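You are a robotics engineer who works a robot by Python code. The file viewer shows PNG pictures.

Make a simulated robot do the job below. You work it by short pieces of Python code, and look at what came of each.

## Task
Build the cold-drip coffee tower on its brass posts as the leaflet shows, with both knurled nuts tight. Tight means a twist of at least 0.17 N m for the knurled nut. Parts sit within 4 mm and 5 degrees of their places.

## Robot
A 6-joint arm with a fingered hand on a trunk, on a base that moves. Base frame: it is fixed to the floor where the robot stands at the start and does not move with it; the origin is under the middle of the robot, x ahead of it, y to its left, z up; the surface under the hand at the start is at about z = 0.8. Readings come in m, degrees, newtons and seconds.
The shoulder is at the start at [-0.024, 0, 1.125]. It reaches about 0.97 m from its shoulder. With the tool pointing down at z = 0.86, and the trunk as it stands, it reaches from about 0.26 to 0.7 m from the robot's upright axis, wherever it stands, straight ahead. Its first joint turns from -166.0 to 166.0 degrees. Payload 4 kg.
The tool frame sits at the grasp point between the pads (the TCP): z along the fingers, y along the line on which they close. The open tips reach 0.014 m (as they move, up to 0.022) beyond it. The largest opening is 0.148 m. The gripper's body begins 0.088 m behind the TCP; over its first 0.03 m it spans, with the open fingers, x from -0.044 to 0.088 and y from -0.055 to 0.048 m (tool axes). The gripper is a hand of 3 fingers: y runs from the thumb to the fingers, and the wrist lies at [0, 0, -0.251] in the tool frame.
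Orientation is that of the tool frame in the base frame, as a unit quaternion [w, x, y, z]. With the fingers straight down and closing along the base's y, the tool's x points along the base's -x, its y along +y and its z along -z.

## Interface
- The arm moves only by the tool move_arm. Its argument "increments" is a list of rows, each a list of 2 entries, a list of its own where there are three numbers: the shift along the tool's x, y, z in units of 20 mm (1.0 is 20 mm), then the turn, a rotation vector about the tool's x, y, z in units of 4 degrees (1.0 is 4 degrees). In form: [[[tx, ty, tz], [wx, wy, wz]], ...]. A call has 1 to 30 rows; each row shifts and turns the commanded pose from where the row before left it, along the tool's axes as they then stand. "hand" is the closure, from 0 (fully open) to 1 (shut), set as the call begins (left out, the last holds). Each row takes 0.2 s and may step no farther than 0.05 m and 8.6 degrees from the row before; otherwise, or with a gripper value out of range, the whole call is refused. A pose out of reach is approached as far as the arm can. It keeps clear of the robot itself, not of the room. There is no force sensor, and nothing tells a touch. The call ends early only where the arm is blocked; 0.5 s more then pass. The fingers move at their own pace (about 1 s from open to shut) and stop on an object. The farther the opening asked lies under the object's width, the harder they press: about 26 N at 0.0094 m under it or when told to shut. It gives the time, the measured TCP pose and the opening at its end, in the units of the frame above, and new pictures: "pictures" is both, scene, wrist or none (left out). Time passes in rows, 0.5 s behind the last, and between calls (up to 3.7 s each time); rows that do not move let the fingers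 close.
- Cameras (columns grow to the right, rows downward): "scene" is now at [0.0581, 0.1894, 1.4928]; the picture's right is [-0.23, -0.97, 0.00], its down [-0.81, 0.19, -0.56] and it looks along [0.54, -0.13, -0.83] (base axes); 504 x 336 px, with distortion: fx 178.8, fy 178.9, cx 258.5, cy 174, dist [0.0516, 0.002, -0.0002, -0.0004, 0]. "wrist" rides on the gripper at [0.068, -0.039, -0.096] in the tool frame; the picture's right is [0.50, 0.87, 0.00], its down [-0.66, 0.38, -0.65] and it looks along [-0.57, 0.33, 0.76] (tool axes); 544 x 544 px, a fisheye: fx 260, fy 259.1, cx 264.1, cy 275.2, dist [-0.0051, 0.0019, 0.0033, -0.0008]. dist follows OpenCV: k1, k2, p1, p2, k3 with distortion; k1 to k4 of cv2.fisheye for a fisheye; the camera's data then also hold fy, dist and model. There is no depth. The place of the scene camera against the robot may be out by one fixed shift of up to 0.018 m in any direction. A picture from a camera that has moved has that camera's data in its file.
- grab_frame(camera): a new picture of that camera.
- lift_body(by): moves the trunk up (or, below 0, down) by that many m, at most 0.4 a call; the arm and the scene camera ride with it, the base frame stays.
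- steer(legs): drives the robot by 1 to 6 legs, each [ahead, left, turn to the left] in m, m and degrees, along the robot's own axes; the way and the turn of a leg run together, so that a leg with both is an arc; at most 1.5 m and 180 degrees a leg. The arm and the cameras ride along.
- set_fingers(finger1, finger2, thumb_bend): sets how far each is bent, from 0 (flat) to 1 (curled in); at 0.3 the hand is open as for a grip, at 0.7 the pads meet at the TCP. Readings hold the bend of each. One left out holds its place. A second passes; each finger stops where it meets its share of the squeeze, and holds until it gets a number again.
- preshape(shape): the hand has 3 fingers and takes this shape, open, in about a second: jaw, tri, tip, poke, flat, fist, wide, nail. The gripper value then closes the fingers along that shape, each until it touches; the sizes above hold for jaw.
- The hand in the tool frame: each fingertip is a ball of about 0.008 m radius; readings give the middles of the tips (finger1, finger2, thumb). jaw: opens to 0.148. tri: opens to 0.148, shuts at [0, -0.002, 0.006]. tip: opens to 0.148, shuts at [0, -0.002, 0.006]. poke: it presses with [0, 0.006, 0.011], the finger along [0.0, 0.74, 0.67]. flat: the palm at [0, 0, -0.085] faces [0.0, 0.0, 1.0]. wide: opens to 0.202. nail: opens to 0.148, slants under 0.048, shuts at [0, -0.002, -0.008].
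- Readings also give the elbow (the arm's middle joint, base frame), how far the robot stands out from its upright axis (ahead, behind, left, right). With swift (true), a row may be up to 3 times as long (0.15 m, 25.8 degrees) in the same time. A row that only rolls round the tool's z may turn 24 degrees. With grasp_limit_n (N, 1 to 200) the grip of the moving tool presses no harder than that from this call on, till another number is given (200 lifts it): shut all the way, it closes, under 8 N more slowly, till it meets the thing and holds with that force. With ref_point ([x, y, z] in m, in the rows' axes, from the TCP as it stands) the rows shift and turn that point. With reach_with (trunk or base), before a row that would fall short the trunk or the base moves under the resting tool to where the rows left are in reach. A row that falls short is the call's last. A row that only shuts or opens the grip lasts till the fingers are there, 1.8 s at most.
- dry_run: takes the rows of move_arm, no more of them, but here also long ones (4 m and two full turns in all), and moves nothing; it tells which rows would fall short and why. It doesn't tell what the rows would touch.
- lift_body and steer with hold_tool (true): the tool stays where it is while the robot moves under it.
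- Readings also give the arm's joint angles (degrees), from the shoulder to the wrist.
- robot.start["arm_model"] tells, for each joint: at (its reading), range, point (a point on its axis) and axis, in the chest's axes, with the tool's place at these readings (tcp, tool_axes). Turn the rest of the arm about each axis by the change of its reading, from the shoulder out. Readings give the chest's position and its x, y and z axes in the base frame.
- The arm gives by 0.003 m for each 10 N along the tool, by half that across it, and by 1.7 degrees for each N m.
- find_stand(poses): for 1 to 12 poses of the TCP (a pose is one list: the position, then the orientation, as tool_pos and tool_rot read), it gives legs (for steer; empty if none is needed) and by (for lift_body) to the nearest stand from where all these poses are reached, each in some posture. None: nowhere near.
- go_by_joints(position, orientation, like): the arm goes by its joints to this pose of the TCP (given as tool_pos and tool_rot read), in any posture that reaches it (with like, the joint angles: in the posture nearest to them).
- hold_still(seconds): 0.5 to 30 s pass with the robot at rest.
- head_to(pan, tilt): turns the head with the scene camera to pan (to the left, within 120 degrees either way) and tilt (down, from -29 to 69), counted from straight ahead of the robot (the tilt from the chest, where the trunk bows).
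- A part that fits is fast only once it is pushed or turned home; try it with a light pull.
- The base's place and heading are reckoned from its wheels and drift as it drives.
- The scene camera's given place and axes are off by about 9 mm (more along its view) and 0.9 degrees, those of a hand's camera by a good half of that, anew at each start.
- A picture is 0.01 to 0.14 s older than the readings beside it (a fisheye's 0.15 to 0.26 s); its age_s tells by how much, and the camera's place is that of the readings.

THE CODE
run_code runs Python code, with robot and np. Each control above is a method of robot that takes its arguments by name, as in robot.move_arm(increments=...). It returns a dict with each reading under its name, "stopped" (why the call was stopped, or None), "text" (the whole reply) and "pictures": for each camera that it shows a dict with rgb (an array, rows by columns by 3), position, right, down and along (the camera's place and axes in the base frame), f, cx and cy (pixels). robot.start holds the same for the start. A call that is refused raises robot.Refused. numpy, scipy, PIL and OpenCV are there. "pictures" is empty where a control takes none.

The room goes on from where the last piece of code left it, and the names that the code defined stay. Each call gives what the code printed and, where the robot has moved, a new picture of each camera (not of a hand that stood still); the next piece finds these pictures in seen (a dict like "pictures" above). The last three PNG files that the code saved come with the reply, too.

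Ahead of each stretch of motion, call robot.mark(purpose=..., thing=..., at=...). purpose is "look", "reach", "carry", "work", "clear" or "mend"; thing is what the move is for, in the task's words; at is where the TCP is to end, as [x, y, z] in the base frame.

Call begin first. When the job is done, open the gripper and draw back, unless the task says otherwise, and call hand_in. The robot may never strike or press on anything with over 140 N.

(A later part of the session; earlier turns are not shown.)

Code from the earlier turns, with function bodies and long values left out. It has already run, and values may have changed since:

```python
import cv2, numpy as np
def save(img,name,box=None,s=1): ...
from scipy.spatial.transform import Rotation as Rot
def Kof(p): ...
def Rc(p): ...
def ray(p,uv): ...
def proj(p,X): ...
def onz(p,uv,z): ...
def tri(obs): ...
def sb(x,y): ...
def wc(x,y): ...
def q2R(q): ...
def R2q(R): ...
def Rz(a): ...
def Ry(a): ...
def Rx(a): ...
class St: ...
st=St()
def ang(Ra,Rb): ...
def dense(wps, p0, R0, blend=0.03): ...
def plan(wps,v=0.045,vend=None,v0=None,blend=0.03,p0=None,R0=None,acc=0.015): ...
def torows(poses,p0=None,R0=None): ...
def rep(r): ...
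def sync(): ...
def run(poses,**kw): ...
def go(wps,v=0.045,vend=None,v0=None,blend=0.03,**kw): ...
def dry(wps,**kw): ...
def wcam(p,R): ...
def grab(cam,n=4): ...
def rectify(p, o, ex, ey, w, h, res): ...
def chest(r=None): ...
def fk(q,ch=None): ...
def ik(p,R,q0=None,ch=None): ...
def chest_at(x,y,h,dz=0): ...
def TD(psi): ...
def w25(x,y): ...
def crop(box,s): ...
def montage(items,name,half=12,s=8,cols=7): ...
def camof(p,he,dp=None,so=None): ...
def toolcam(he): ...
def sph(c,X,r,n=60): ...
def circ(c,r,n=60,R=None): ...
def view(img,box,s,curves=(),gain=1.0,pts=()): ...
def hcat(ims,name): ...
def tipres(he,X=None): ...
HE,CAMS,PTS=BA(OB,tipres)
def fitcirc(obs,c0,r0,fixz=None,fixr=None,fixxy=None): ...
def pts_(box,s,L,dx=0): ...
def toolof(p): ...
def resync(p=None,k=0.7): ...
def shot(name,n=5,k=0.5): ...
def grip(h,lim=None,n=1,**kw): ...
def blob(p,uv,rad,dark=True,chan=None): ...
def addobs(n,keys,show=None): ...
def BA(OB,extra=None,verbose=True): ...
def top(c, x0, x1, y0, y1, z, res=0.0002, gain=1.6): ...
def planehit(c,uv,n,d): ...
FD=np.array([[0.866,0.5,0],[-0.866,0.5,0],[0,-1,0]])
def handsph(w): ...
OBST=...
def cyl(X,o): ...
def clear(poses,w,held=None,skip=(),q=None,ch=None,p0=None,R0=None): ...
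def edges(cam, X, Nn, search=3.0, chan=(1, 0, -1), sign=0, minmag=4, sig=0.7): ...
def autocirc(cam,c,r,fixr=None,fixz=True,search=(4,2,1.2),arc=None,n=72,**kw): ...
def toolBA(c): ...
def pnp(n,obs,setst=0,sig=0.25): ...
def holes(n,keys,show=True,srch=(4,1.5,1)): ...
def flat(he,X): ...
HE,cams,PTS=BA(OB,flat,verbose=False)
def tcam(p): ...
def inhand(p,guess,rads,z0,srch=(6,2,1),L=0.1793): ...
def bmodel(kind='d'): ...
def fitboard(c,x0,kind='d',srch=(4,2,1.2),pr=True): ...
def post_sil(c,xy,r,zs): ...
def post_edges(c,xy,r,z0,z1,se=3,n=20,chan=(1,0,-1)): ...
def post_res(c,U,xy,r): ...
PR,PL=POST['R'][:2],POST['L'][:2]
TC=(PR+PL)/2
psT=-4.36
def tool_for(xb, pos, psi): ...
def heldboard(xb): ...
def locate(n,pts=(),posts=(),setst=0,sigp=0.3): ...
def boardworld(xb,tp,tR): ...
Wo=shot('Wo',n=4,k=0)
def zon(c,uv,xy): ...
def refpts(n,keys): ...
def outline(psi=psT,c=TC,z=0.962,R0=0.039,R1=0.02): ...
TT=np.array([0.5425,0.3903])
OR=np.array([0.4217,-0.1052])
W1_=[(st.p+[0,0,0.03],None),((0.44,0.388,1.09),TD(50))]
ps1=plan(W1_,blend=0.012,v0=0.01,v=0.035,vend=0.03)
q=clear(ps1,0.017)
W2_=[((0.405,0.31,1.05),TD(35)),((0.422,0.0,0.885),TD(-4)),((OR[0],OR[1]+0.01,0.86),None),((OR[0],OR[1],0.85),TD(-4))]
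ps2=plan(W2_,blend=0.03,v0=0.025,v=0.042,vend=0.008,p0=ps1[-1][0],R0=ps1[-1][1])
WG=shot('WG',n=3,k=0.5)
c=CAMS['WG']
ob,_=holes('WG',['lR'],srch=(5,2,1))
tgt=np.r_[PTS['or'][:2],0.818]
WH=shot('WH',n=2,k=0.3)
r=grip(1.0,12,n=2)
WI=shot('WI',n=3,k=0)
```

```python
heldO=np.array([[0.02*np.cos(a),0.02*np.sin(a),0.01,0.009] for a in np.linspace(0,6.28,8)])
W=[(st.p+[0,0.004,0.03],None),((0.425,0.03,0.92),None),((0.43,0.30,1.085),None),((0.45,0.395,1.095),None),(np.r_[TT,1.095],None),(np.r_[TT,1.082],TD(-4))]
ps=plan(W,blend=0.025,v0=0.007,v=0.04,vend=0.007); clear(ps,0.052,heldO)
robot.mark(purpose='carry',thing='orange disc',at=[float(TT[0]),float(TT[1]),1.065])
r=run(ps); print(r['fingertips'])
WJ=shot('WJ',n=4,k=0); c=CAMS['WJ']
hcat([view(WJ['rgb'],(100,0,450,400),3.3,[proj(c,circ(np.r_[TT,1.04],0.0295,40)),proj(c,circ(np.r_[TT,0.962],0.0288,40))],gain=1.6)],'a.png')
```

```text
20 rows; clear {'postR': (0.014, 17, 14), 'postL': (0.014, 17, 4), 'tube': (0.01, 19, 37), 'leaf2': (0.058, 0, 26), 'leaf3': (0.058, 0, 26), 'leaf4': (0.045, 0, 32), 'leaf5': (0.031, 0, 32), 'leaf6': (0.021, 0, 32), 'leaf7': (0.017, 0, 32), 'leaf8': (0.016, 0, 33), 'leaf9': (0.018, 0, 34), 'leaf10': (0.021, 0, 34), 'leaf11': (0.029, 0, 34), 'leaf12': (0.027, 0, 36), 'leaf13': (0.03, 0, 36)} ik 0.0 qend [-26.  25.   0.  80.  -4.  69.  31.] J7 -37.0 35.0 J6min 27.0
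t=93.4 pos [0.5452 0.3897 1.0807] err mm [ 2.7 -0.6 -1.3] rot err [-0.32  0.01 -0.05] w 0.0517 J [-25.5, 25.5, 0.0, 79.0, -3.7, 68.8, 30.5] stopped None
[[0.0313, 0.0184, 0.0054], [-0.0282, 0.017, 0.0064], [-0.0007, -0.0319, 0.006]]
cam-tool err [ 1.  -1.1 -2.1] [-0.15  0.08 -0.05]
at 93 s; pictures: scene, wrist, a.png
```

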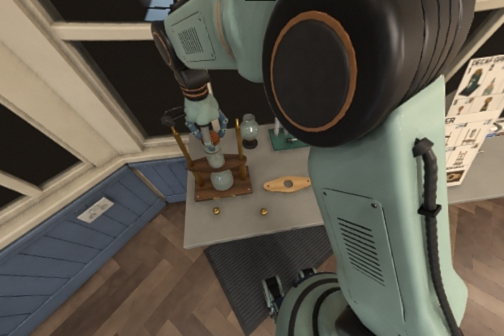

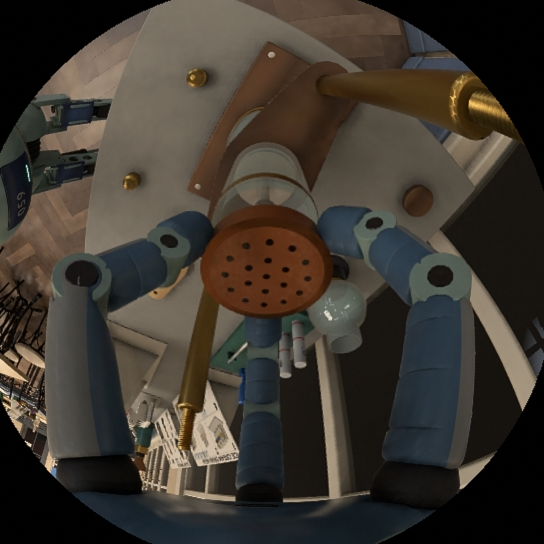

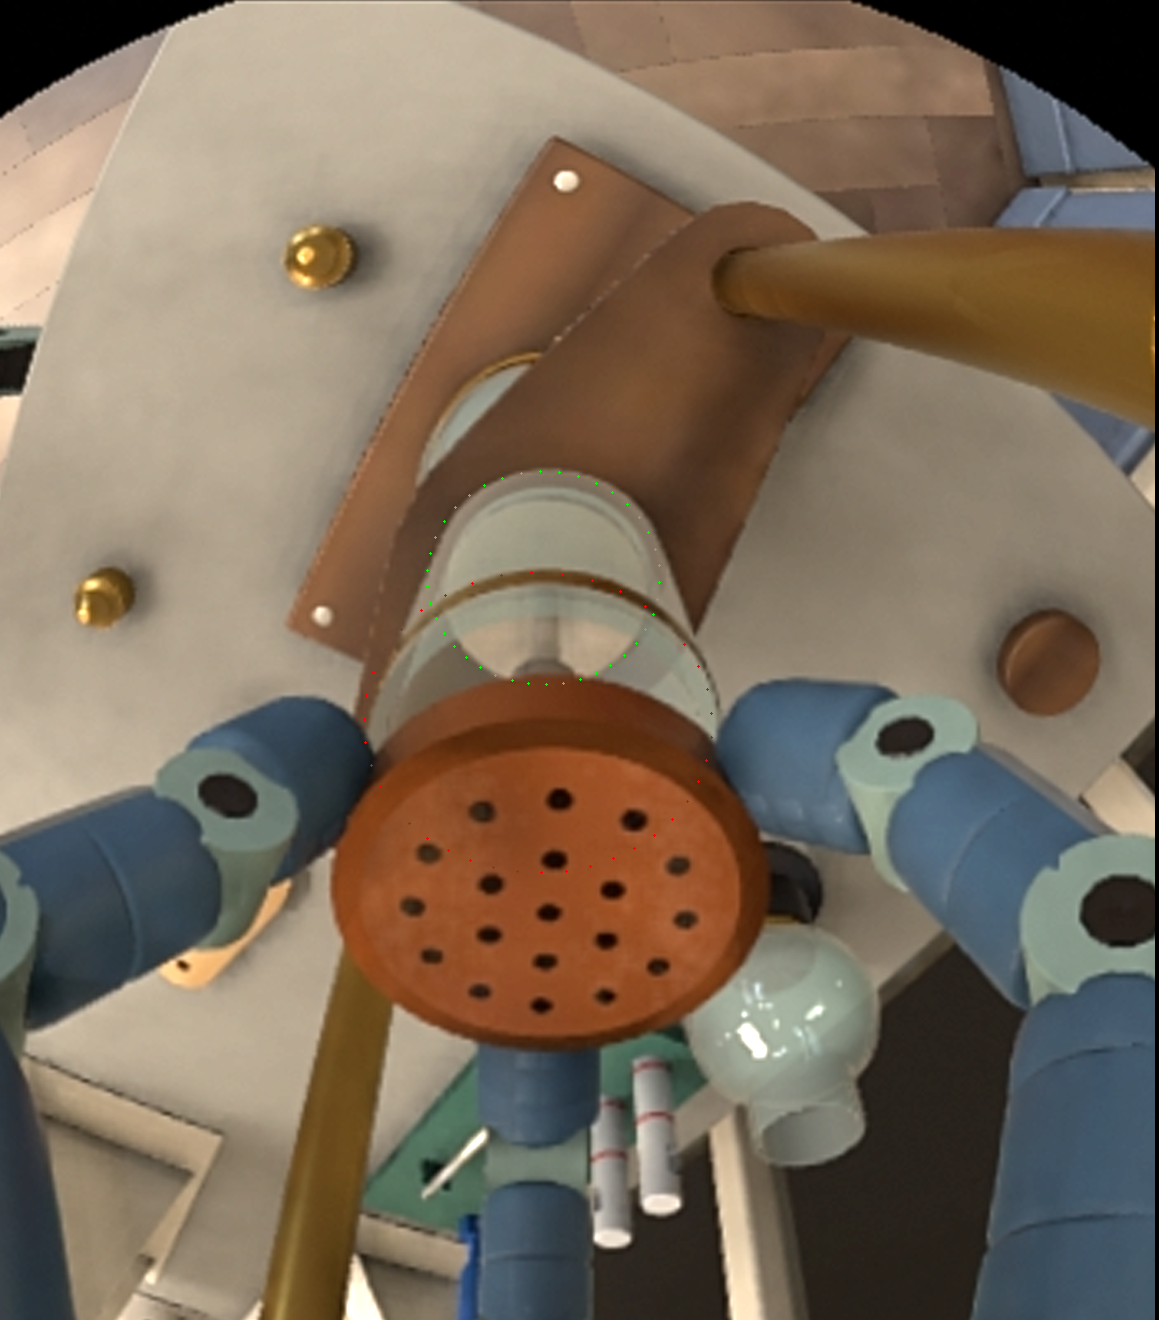

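```python
tp,tR,E=locate('WJ',refpts('WJ',['sFR','sFL']),[(PR,0.0075,1.04,1.11),(PL,0.0075,0.98,1.11)])
c=CAMS['WJ']; cj=crop((100,0),3.3)
def band(c,az,z=1.04,r=0.0295,half=65):
    t=np.radians(np.linspace(az-half,az+half,30)); N=np.stack([np.cos(t),np.sin(t),0*t],1)
    uv,m=edges(c,np.r_[TT,z]+r*N,N,3,chan=(0,0,1),sign=1,minmag=3); return fitcirc([(c,uv)],np.r_[TT,z],r,fixz=z,fixr=r),len(uv)
print('tube',band(c,116))
# dot ring radius from the picture on the counter
cg=crop((130,120),4); dG=[cg(*u) for u in [(525,352),(594,373),(639,420),(649,477),(625,529),(573,563),(511,572),(451,556),(404,516),(386,462),(403,406),(454,364)]]
fG=fitcirc([(CAMS['WG'],dG)],PTS['or'],0.018,fixz=0.8196); print(fG)
dJ=[blob(WJ,cj(*u),3,chan=(1,0,0)) for u in [(560,799),(634,820),(678,865),(685,919),(657,966),(605,996),(541,1005),(481,991),(431,956),(412,906),(428,853),(482,811)]]
fJ=fitcirc([(c,dJ)],np.r_[TT,1.082],fG[1],fixr=fG[1]); print('disc',fJ,'centre dot',onz(c,blob(WJ,cj(549,912),3,chan=(1,0,0)),fJ[0][2]))
```

```text
sFR [ 0.5 -0.8] sFL [ 1.3 -0.5] loc WJ [-0.1 -0.4  0.3] [-0.11  0.06 -0.15] cost 13.2 [35, 20] tool [0.5431 0.3885 1.0802] -cmd [ 0.6 -1.8 -1.8] [-0.27  0.14 -0.2 ]
tube ((array([0.5433, 0.3906, 1.04  ]), 0.0295, 0.25), 26)
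(array([ 0.4222, -0.1054,  0.8196]), 0.0179, 0.08)
disc (array([0.5448, 0.3896, 1.0834]), 0.0179, 0.15) centre dot [0.5447 0.3896 1.0834]
at 93 s; pictures: none, as the robot has not moved
```

```python
st.p=tp.copy(); st.R=Rot.from_matrix([tR,st.R]).mean().as_matrix()
p1=st.p+[-0.0022,0.001,-0.004]
r=go([(p1,None),(p1+[0,0,-0.0145],None)],v=0.004,v0=0.004,vend=0.003,blend=0.002); print(r['fingertips'])
WK=shot('WK',n=3,k=0)
tp,tR,E=locate('WK',refpts('WK',['sFR','sFL']),[(PR,0.0075,1.04,1.11),(PL,0.0075,0.98,1.09)]); c=CAMS['WK']
print('tube',band(c,116))
dK=[blob(WK,u,3,chan=(1,0,0)) for u in dJ]; print('disc',fitcirc([(c,dK)],np.r_[TT,1.066],fG[1],fixr=fG[1]), np.abs(np.array(dK)-dJ).max())
hcat([view(WK['rgb'],(160,130,370,340),4.5,gain=1.6)],'a.png')
```

```text
t=94.7 pos [0.5428 0.3903 1.0628] err mm [1.9 0.8 1.1] rot err [-0.11 -0.14  0.05] w 0.0517 J [-25.6, 26.1, 0.0, 81.1, -3.9, 66.1, 30.9] stopped None
[[0.0313, 0.0184, 0.0054], [-0.0282, 0.017, 0.0064], [-0.0007, -0.0319, 0.006]]
cam-tool err [0.8 0.1 1.3] [ 0.01 -0.09  0.09]
sFR [-1.4 -0.6] sFL [-1.  -0.7] loc WK [ 1.1  0.2 -0.1] [-0.06 -0.09 -0.15] cost 12.4 [27, 21] tool [0.5427 0.3896 1.063 ] -cmd [1.8 0.1 1.3] [-0.05 -0.18 -0.06]
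tube ((array([0.5433, 0.3904, 1.04  ]), 0.0295, 0.47), 26)
disc (array([0.5443, 0.3907, 1.0662]), 0.0179, 0.11) 0.12389861409468494
at 95 s; pictures: scene, wrist, a.png
```

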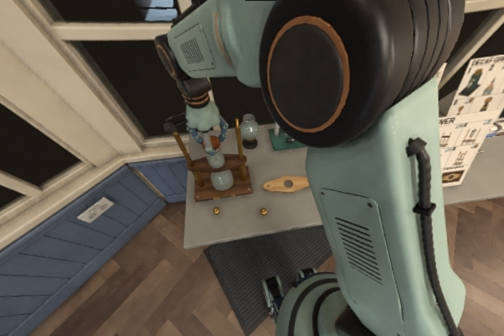

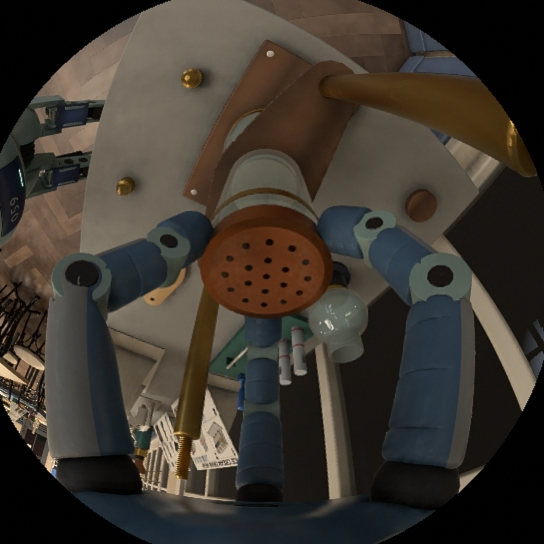

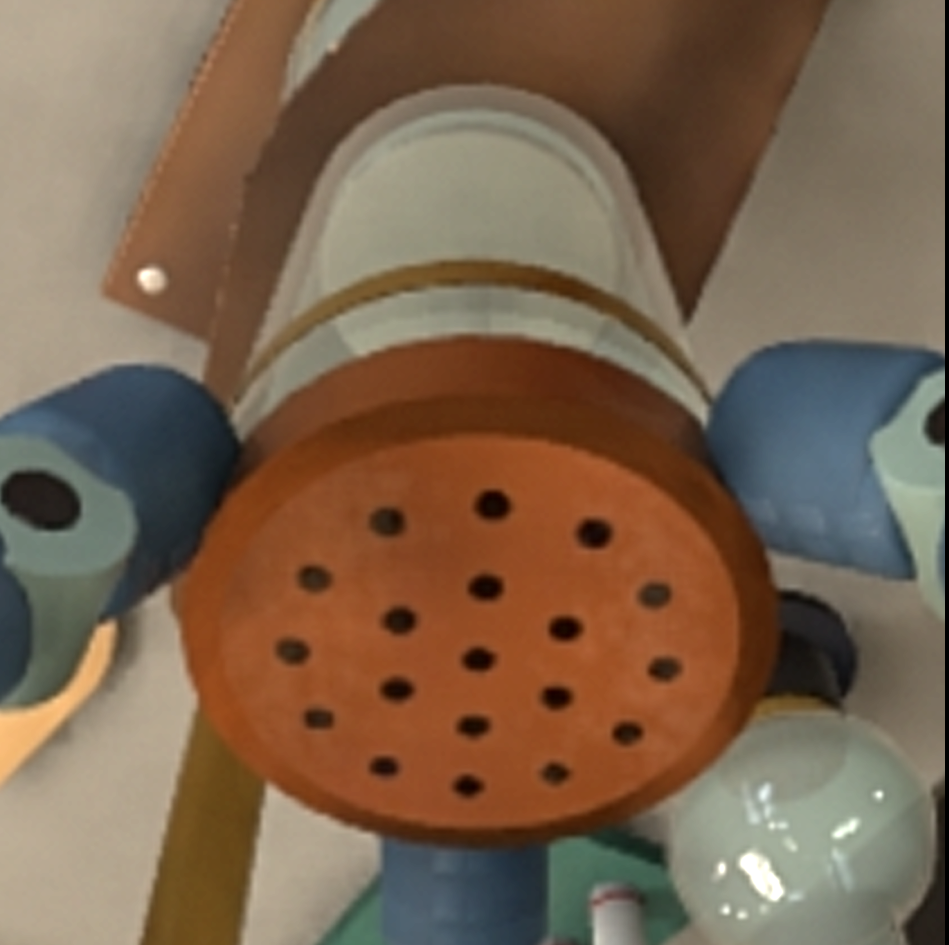

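```python
ck=crop((160,130),4.5)
fl=[ck(*u) for u in [(480,335),(380,350),(300,390),(580,350),(660,392)]]
print('flange bottom',fitcirc([(c,fl)],(0.5443,0.3907,1.053),0.0285,fixxy=(0.5443,0.3907),fixr=0.0285))
print('outer',fitcirc([(c,[ck(*u) for u in [(181,610),(480,396),(778,620),(480,846),(280,462),(690,470)]])],(0.5443,0.3907,1.063),0.0285,fixxy=(0.5443,0.3907)))
p1=st.p+[-0.0005,0,-0.0012]
r=run([(p1,st.R)]*1)
robot.mark(purpose='clear',thing='orange disc',at=[0.44,0.39,1.10])
r=grip(0.47,n=1)
WL=shot('WL',n=3,k=0)
tp,tR,E=locate('WL',refpts('WL',['sFR','sFL']),[(PR,0.0075,1.04,1.11),(PL,0.0075,0.98,1.09)],setst=0.7); c=CAMS['WL']
print('tube',band(c,116))
dL_=[blob(WL,u,3,chan=(1,0,0)) for u in dK]; print('disc',fitcirc([(c,dL_)],np.r_[TT,1.066],fG[1],fixr=fG[1]), np.abs(np.array(dL_)-dK).max())
hcat([view(WL['rgb'],(160,130,370,340),4,gain=1.6)],'a.png')
```

```text
flange bottom (array([0.5443, 0.3907, 1.055 ]), 0.0285, 0.28)
outer (array([0.5443, 0.3907, 1.0663]), 0.0283, 0.66)
t=95.4 pos [0.5429 0.3905 1.0618] err mm [2.5 1.  1.3] rot err [-0.11 -0.14  0.05] w 0.0514 J [-25.7, 26.0, 0.0, 81.4, -3.9, 65.8, 31.0] stopped None
t=96.5 pos [0.5429 0.3905 1.0616] err mm [2.5 1.  1.1] rot err [-0.11 -0.14  0.05] w 0.0789 J [-25.7, 26.0, 0.0, 81.4, -3.9, 65.8, 31.0] stopped None
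[0.48, 0.49, 0.49] [[0.0428, 0.0243, 0.0061], [-0.0416, 0.0235, 0.0057], [-0.0003, -0.0471, 0.0054]]
cam-tool err [ 1.   0.8 -0. ] [-0.09 -0.07  0.11]
sFR [-1.4  0.1] sFL [-0.4 -0.9] loc WL [ 0.4 -0.4 -1.7] [-0.02 -0.11 -0.16] cost 15.8 [31, 17] tool [0.5417 0.3898 1.0589] -cmd [ 1.3  0.3 -1.6] [-0.11 -0.18 -0.05]
tube ((array([0.5434, 0.3902, 1.04  ]), 0.0295, 0.24), 25)
disc (array([0.5433, 0.3907, 1.0623]), 0.0179, 0.12) 0.9304485738302333
at 97 s; pictures: scene, wrist, a.png
```

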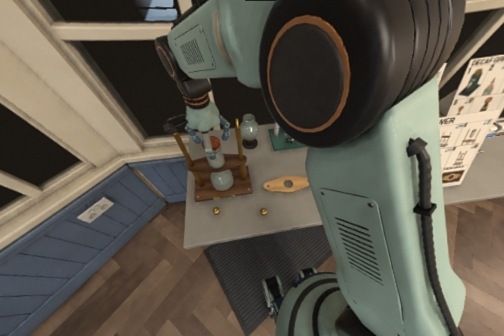

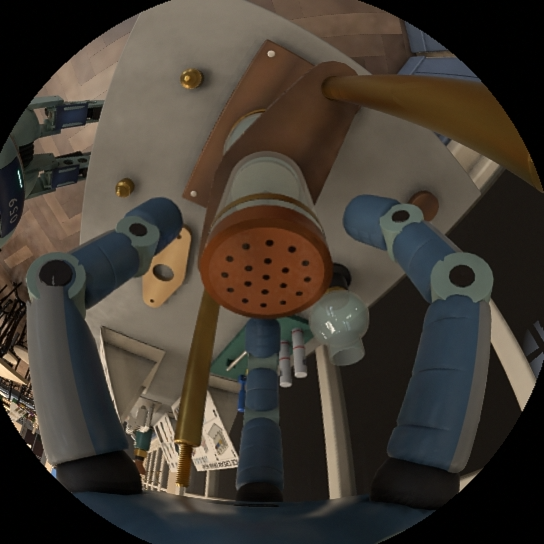

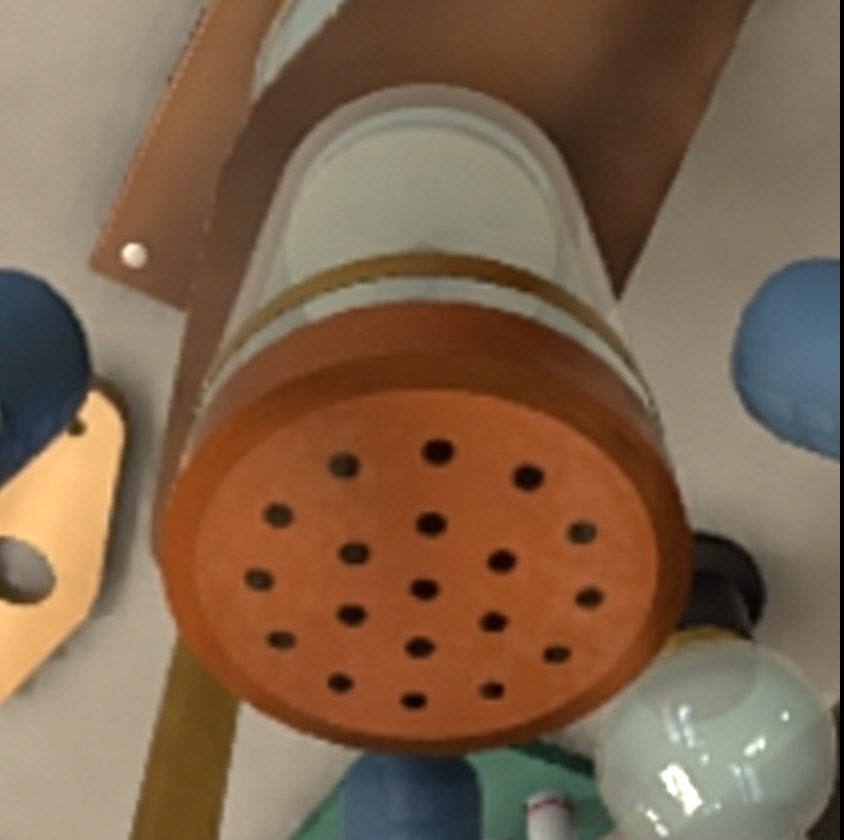

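```python
OBST['tube']=(TT,0.96,1.064,0.029)
LB=(PTS['lL']+PTS['lR'])/2; d=PTS['lL']-PTS['lR']; psL=np.degrees(np.arctan2(d[1],d[0]))-90; PTS['lC']=LB.copy(); print(LB,psL,np.linalg.norm(d))
gp=LB[:2]+0.009*np.array([np.cos(np.radians(psL)),np.sin(np.radians(psL))])
W1_=[(st.p+[0,0,0.038],None),((0.44,0.398,1.098),TD(-5))]
ps1=plan(W1_,blend=0.015,v0=0.01,v=0.035,vend=0.03); q=clear(ps1,0.079)
W2_=[((0.415,0.33,1.05),TD(-5)),((0.45,0.16,0.90),TD(psL)),((gp[0],gp[1],0.865),None),((gp[0],gp[1],0.835),TD(psL))]
ps2=plan(W2_,blend=0.03,v0=0.025,v=0.042,vend=0.007,p0=ps1[-1][0],R0=ps1[-1][1]); clear(ps2,0.125,q=q,p0=ps1[-1][0],R0=ps1[-1][1])
r=run(ps1)
robot.mark(purpose='reach',thing='light shelf',at=[float(gp[0]),float(gp[1]),0.8143])
r=run(ps2,hand=0.16); print(r['fingertips'])
WM=shot('WM',n=3,k=0)
ob,cv=holes('WM',['lL','lR','lC'],srch=(7,3,1.2)); pnp('WM',ob,setst=0.85)
hcat([view(WM['rgb'],(40,0,500,400),2.6,cv,gain=1.2)],'a.png')
```

```text
[0.4698 0.1138 0.811 ] -5.852701760717551 0.1800267388214216
5 rows; clear {'postR': (0.003, 2, 14), 'postL': (0.003, 2, 4), 'tube': (0.009, 0, 9)} ik 0.0 qend [-32.  12.   0.  99.  -5.  63.  39.] J7 31.0 39.0 J6min 63.0
12 rows; clear {'postR': (0.037, 5, 4), 'postL': (0.057, 0, 4), 'tube': (0.039, 2, 7), 'shelfR': (0.029, 6, 7), 'shelfC': (0.053, 4, 9)} ik 0.0 qend [  6.  34.   0. 114.   2.  25.  -2.] J7 -2.0 37.0 J6min 25.0
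t=98.1 pos [0.4394 0.3975 1.0985] err mm [-0.6 -0.5  0.5] rot err [-0.16  0.01 -0.11] w 0.0788 J [-32.3, 11.4, 0.0, 98.5, -4.6, 63.7, 39.0] stopped None
t=101.0 pos [0.4803 0.116  0.8352] err mm [1.5 3.1 0.2] rot err [-0.01 -0.16  0.34] w 0.1228 J [5.4, 33.5, 0.0, 113.8, 1.9, 25.1, -1.7] stopped None
[[0.0604, 0.0353, 0.0058], [-0.0614, 0.0348, 0.0058], [0.0004, -0.0696, 0.0059]]
cam-tool err [-0.1  2.2  0.6] [ 0.16 -0.04  0.32]
lL (array([0.4784, 0.2042, 0.8111]), 0.0047, 0.07)
lR (array([0.4597, 0.0253, 0.811 ]), 0.0045, 0.1)
lC (array([0.4691, 0.115 , 0.811 ]), 0.0208, 0.16)
pnp WM [ 0.5 -1.   0.3] [ 0.03 -0.01  0.09] res 0.2 tool [0.4794 0.1142 0.8358] -cmd [0.6 1.3 0.8] [ 0.19 -0.06  0.42]
at 101 s; pictures: scene, wrist, a.png
```

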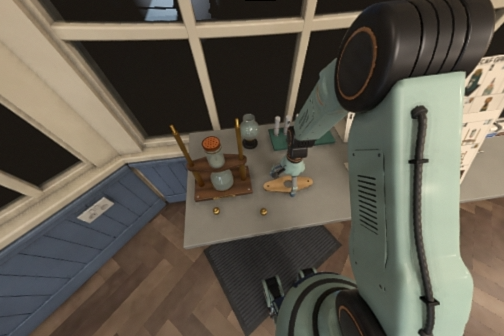

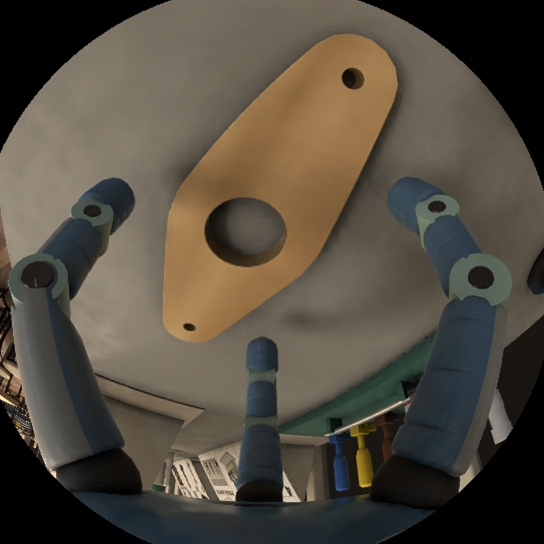

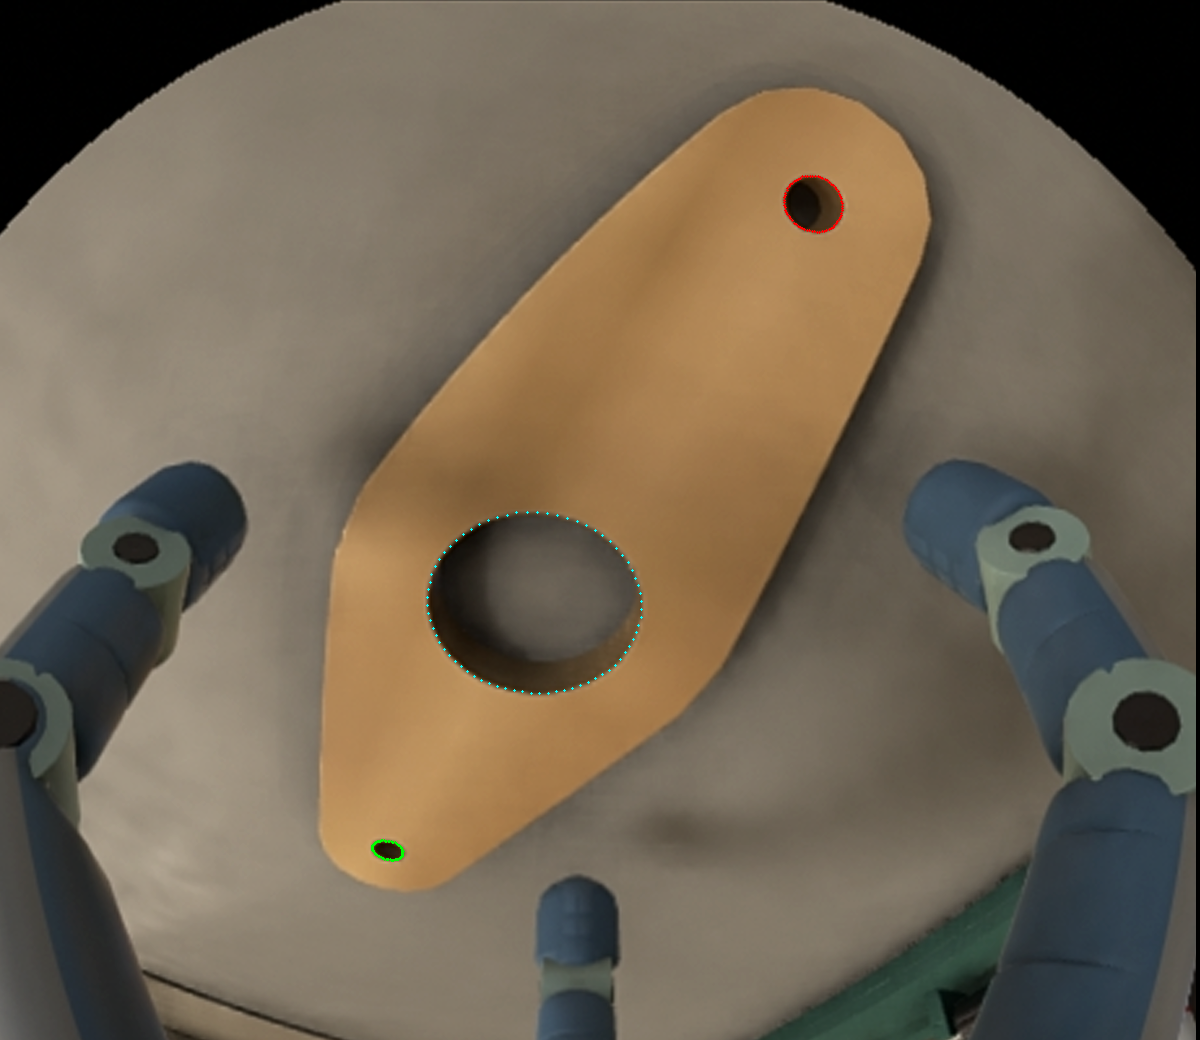

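```python
def handsph(w):
    r=w/2+0.008; S=[]
    for d in FD:
        kn=np.interp(r,[0.013,0.034,0.054,0.082],[0.052,0.060,0.067,0.069]); dj=np.interp(r,[0.013,0.034,0.054,0.082],[0.034,0.051,0.065,0.079])
        ch=[(0.036,-0.095),(kn,-0.047),(dj,-0.015),(r+0.001,0.004)]
        for a,b in zip(ch[:-1],ch[1:]):
            for t in np.linspace(0,1,4): S.append(np.r_[d*(a[0]+t*(b[0]-a[0]))+[0,0,a[1]+t*(b[1]-a[1])],0.0115])
    S+=[[0.068,-0.037,-0.095,0.014],[0.08,-0.045,-0.115,0.016],[0.055,-0.032,-0.12,0.012]]+[[0,0,z,0.052] for z in (-0.12,-0.14,-0.16)]+[[0,0,-0.2,0.045],[0,0,-0.251,0.06]]
    return np.array(S)
gp=LB[:2]+0.011*np.array([np.cos(np.radians(psL)),np.sin(np.radians(psL))])
r=go([(np.r_[gp,0.825],TD(psL)),(np.r_[gp,0.8143],TD(psL))],v=0.008,vend=0.003,blend=0.004)
WN=shot('WN',n=3,k=0)
xN,U=fitboard(tcam(WN),[-0.011,0,-0.003,0,0,0],'l',srch=(7,3,1.2))
hcat([view(WN['rgb'],(40,0,500,400),2.2,[U],gain=1.2)],'a.png')
```

```text
t=101.9 pos [0.4811 0.1129 0.8146] err mm [0.3 0.2 0.3] rot err [ 0.08 -0.09 -0.22] w 0.1228 J [5.6, 36.4, 0.0, 113.0, 2.2, 22.9, -1.7] stopped None
cam-tool err [-0.9  1.2  0.5] [ 0.17 -0.08 -0.14]
board [-10.9   0.1  -3.3] rot(roll,pitch,yaw) [-0.32 -0.97  0.01] rms 0.43 144
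at 102 s; pictures: scene, wrist, a.png
```

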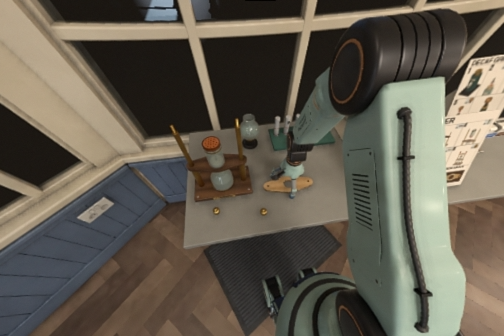

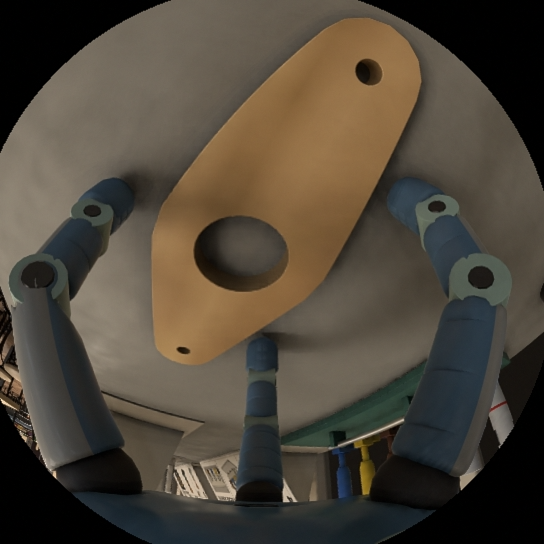

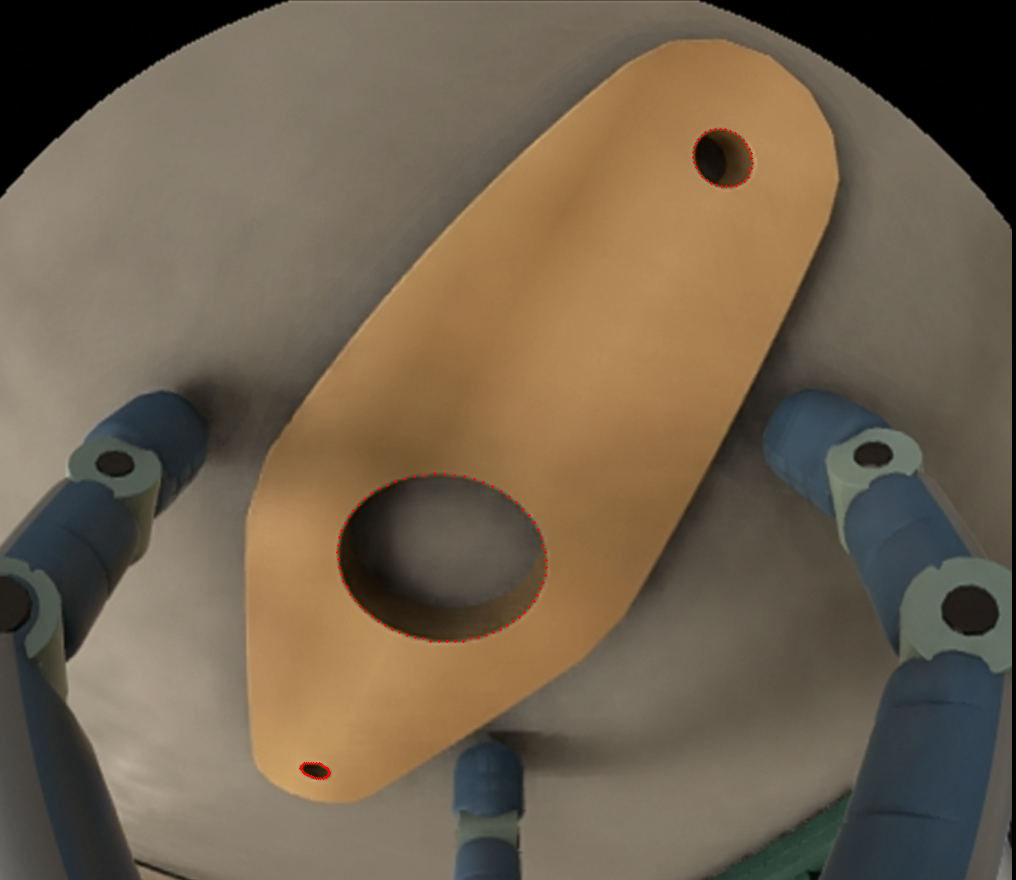

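```python
def bmodel(kind='d'):
    rh,rc=(0.0087,0.0248) if kind=='d' else (0.0047,0.02085)
    X=[];N=[]
    for cy,r,n in [(0.08965,rh,36),(-0.08965,rh,36),(0,rc,72)]:
        t=np.linspace(0,2*np.pi,n,endpoint=False); u=np.stack([np.cos(t),np.sin(t),0*t],1); X.append(u*r+[0,cy,0]); N.append(u)
    return X,N
xN,U=fitboard(tcam(WN),xN,'l',srch=(2,1.2))
r=grip(1.0,14,n=3)
WO=shot('WO',n=2,k=0)
hcat([view(WO['rgb'],(40,0,500,400),2.4,gain=1.3)],'a.png')
xO,U=fitboard(tcam(WO),xN,'l',srch=(9,5,2,1.2))
```

```text
board [-10.8   0.   -3.4] rot(roll,pitch,yaw) [-0.24  0.52  0.05] rms 0.18 144
t=105.2 pos [0.481  0.113  0.8145] err mm [0.2 0.3 0.2] rot err [ 0.07 -0.25 -0.22] w 0.077 J [5.6, 36.4, 0.0, 113.1, 2.2, 22.8, -1.7] stopped None
[0.56, 0.56, 0.42] [[0.0259, 0.0231, 0.0059], [-0.0279, 0.0221, 0.0057], [0.0001, -0.0638, 0.0055]]
cam-tool err [-0.9  1.3  0.4] [ 0.17 -0.12 -0.14]
board [-18.7  -2.2  -2.1] rot(roll,pitch,yaw) [-0.22  0.9  -1.16] rms 0.18 111
at 105 s; pictures: scene, wrist, a.png
```

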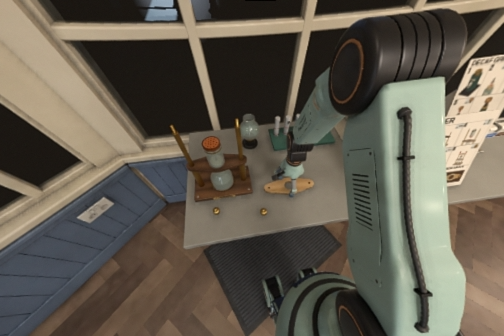

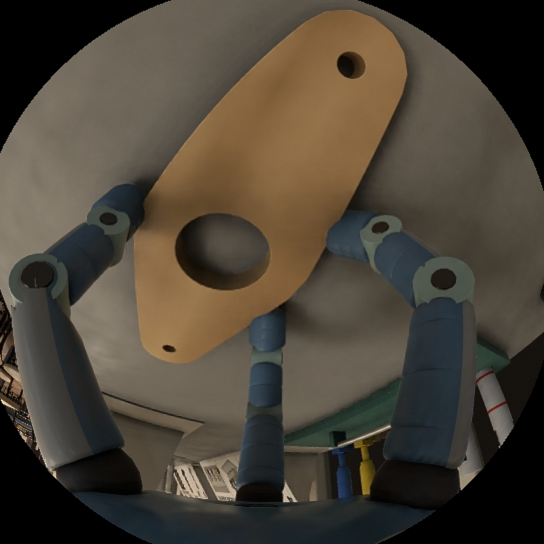

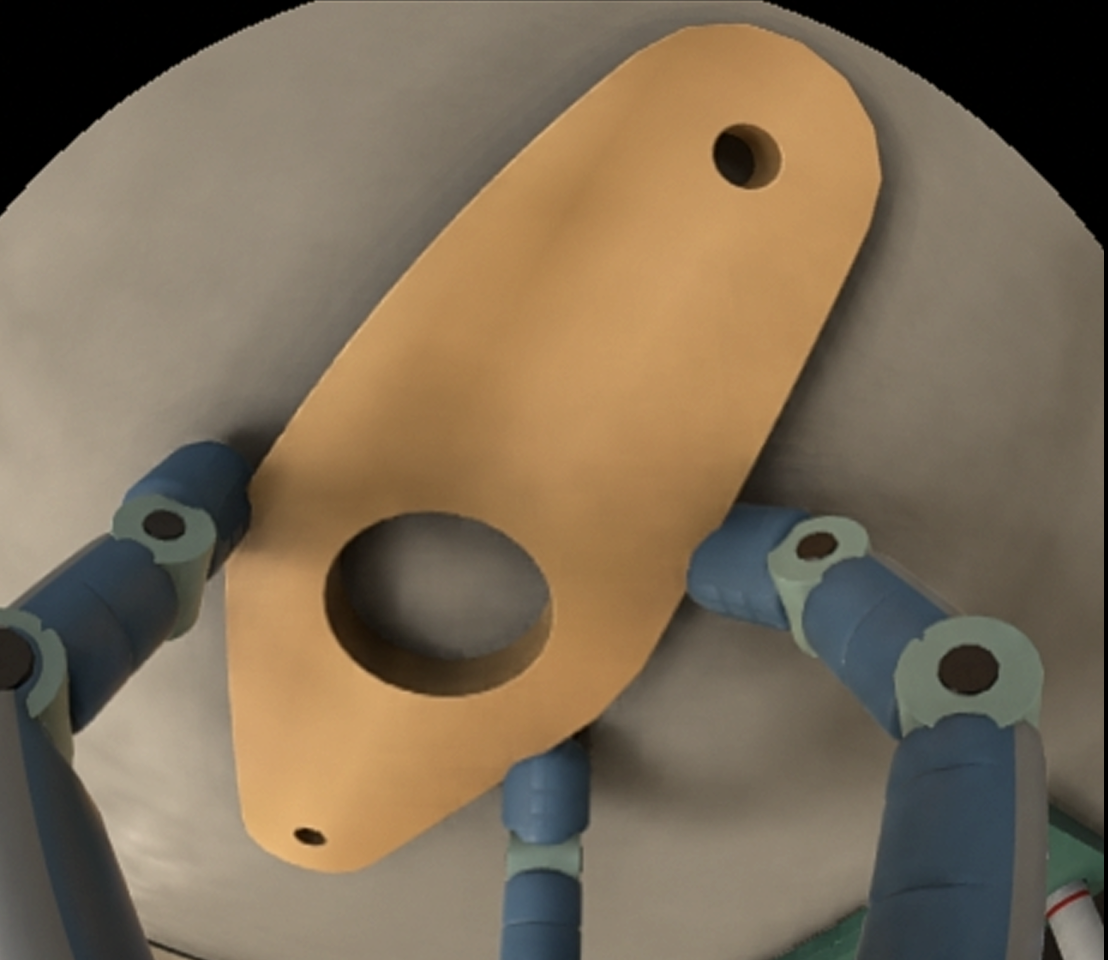

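```python
xb=xO.copy(); xb[3:]=[0,np.radians(0.4),np.radians(-0.6)]; xb[0]=-0.0205
pT,RT=tool_for(xb,np.r_[TC,1.165],psT); print(pT)
W=[(st.p+[0,0,0.03],None),((0.50,0.10,1.10),None),((0.53,0.14,1.185),RT),((pT[0],pT[1]-0.03,1.187),RT),(pT+[0,0,0.012],RT),(pT,RT)]
ps=plan(W,v=0.036,vend=0.006,v0=0.007,blend=0.03); clear(ps,0.07,heldboard(xb))
robot.mark(purpose='carry',thing='light shelf',at=[float(pT[0]),float(pT[1]),1.132])
r=run(ps); print(r['bend'],r['fingertips'])
WP=shot('WP',n=5,k=0); xP,U=fitboard(tcam(WP),xO,'l',srch=(8,4,2,1.2))
c=CAMS['WP']
cv=[np.vstack([proj(c,circ(np.r_[xy,z],r,24)) for xy in (PR,PL)]) for z,r in [(1.118,0.0075),(1.145,0.0033)]]+[U]
hcat([view(WP['rgb'],(110,0,440,380),3.2,cv,gain=1.3)],'a.png')
hcat([view(WP['rgb'],(320,40,370,90),14,gain=1.6),view(WP['rgb'],(165,200,245,295),8,gain=1.6)],'b.png')
```

```text
[0.5642 0.3907 1.1673]
20 rows; clear {'postR': (0.007, 19, 44), 'postL': (0.007, 19, 61)} ik 0.0 qend [-25.  26.   0.  63.  -3.  83.  29.] J7 -2.0 29.0 J6min 24.0
t=109.7 pos [0.5641 0.391  1.1665] err mm [-0.1  0.3 -0.8] rot err [-0.23  0.   -0.05] w 0.0774 J [-25.4, 26.5, 0.0, 62.8, -3.7, 83.6, 29.4] stopped None
[0.57, 0.56, 0.42] [[0.0276, 0.0183, 0.0049], [-0.0274, 0.0188, 0.0047], [-0.0002, -0.0662, 0.0052]]
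cam-tool err [ 0.5  1.2 -1.5] [-0.26  0.   -0.08]
board [-21.8  -1.4  -1.7] rot(roll,pitch,yaw) [-0.37  0.4  -0.11] rms 0.29 135
at 110 s; pictures: scene, wrist, a.png, b.png
```

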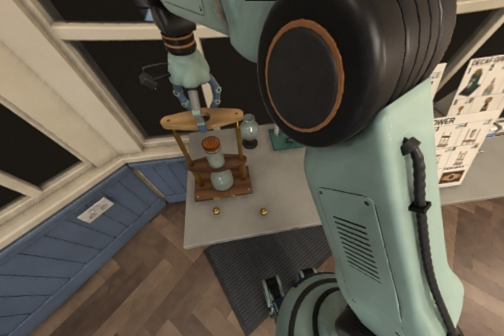

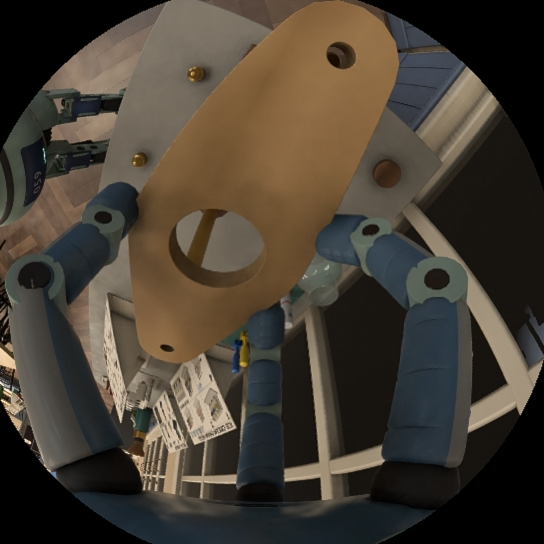

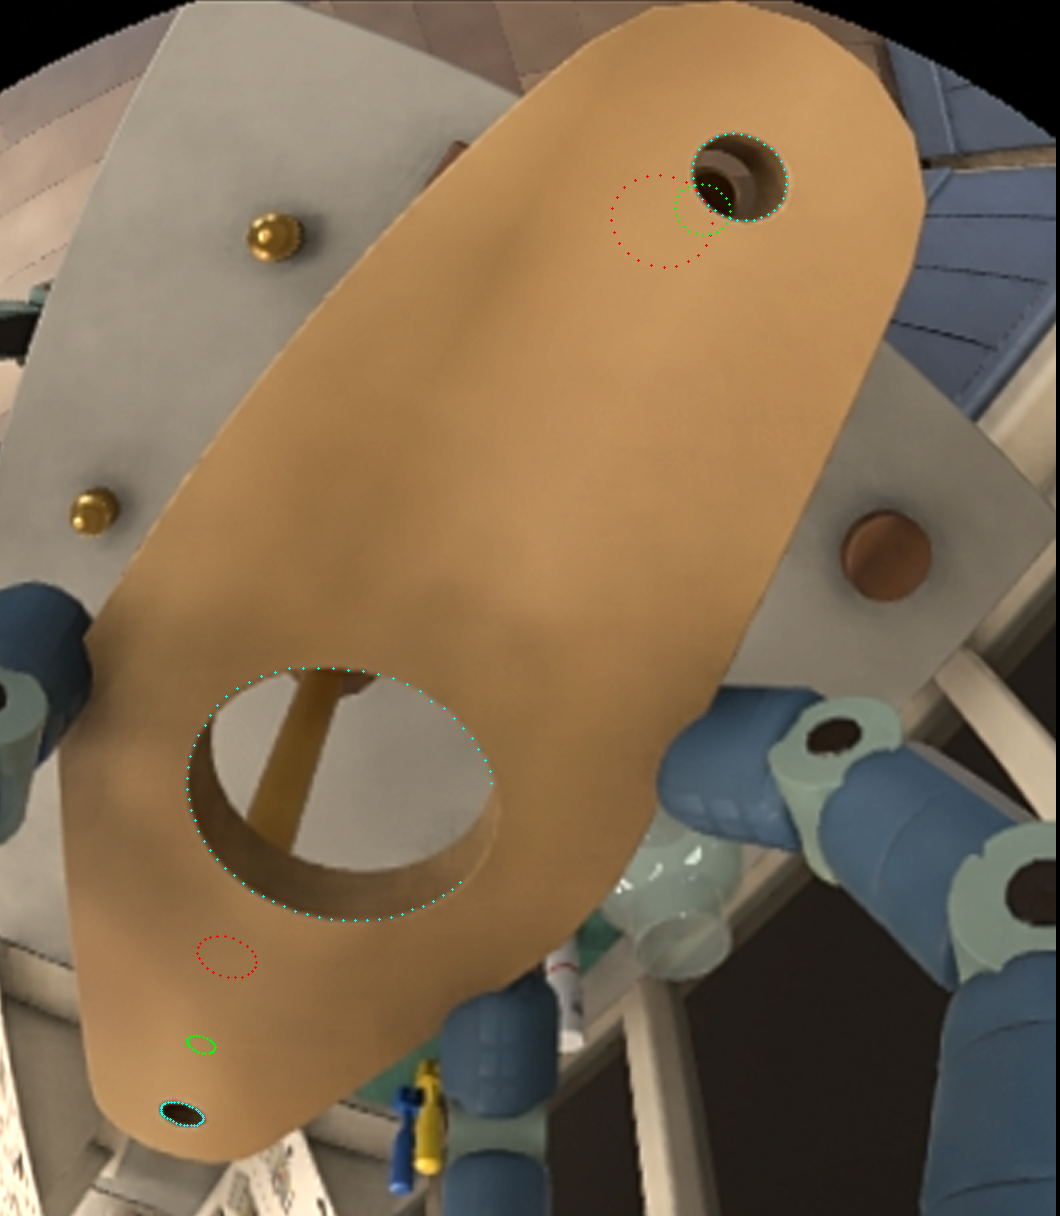

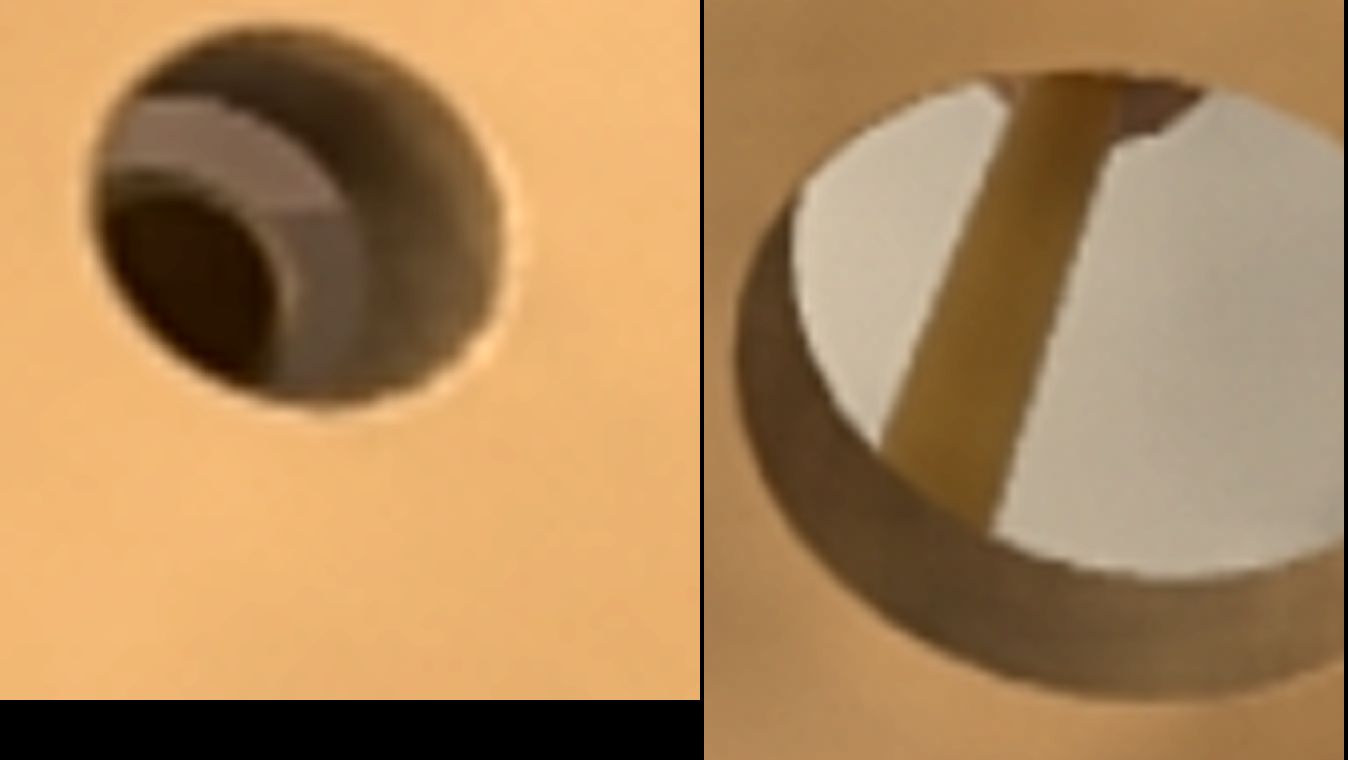

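```python
def cblob(p,uv,rad):
    img=p['rgb'].astype(float); g=(img[...,0]-img[...,2])/(img[...,0]+img[...,2]+10); uv=np.array(uv,float)
    for it in range(3):
        x0,y0=np.round(uv).astype(int); R=int(rad*1.5+2); yy,xx=np.mgrid[y0-R:y0+R+1,x0-R:x0+R+1]; a=g[yy,xx]; d=np.hypot(xx-uv[0],yy-uv[1])
        bg=np.median(a[(d>rad*1.25)&(d<=R)]); w=np.clip((a-bg-0.06)/0.1,0,1); w[d>rad*1.3+1]=0
        uv=np.array([(w*xx).sum(),(w*yy).sum()])/w.sum()
    return uv
co=CAMS['Wo']; LM={}
for k,uo,z,rad in [('nL',(187,75),0.813,9.5),('nR',(129,167),0.813,8),('lid',(390,178),0.812,15)]:
    LM[k]=onz(co,cblob(Wo,uo,rad),z); print(k,LM[k])
cp=crop((320,40),14); arc=[cp(*u) for u in [(120,205),(160,196),(205,205),(243,229),(268,265),(279,305),(274,350)]]
fs=fitcirc([(CAMS['WP'],arc)],np.r_[PL,1.145],0.0031,fixz=1.145,fixr=0.0031); print(fs)
obs=[(np.r_[PL,1.145],proj(CAMS['WP'],fs[0]))]+[(LM[k],cblob(WP,proj(CAMS['WP'],LM[k]),rad)) for k,rad in (('nL',9),('nR',7.5),('lid',14))]
tp,tR,E=locate('WP',obs,[(PR,0.0075,0.975,1.045)])
print([(proj(CAMS['WP'],X)-uv).round(2) for X,uv in obs])
cb,Rb=boardworld(xP,tp,tR)
```

```text
nL [0.4226 0.434  0.813 ]
nR [0.374  0.2546 0.813 ]
lid [0.797  0.4283 0.812 ]
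(array([0.5504, 0.4815, 1.145 ]), 0.0031, 0.1)
loc WP [-0.2 -2.   1.8] [-0.2  -0.07  0.05] cost 8.1 [34] tool [0.5646 0.3897 1.1679] -cmd [ 0.4 -1.1  0.6] [-0.46 -0.07 -0.04]
[array([-0.08, -0.04]), array([-0.14, -0.05]), array([-0.14,  0.13]), array([0.08, 0.3 ])]
hole L [0.5489 0.4791 1.1647] off [-1.6 -0.3] hole R [0.5367 0.3003 1.1673] off [-0.2 -0.1] tilt [-0.83 -0.05  0.45]
at 110 s; pictures: none, as the robot has not moved
```

```python
st.p=tp.copy(); st.R=tR.copy()
xb=xP.copy(); xb[3]=np.radians(-0.25)
pT,RT=tool_for(xb,np.r_[TC,1.1595],psT); print(pT-st.p)
r=go([(pT,RT)],v=0.004)
def boardcheck(n,xprev,arc=None,stud=None):
    p=shot(n,n=4,k=0); x,U=fitboard(tcam(p),xprev,'l',srch=(3,2,1.2)); c=CAMS[n]
    obs=[(LM[k],cblob(p,proj(c,LM[k]),rad)) for k,rad in (('nL',9),('nR',7.5),('lid',14))]
    return p,x,obs
WQ,xQ,obsQ=boardcheck('WQ',xP)
hcat([view(WQ['rgb'],(320,35,365,80),16,gain=1.8)],'b.png')
```

```text
[ 0.0009  0.     -0.0065]
t=110.4 pos [0.5674 0.3915 1.1611] err mm [ 1.9  1.8 -0.3] rot err [ 0.51  0.31 -0.53] w 0.0774 J [-24.9, 26.7, 0.0, 63.4, -2.7, 82.5, 29.6] stopped None
cam-tool err [ 0.9  0.8 -1. ] [ 0.6   0.29 -0.39]
board [-21.8  -1.4  -1.7] rot(roll,pitch,yaw) [-0.35  0.51 -0.13] rms 0.29 135
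at 110 s; pictures: scene, wrist, b.png
```

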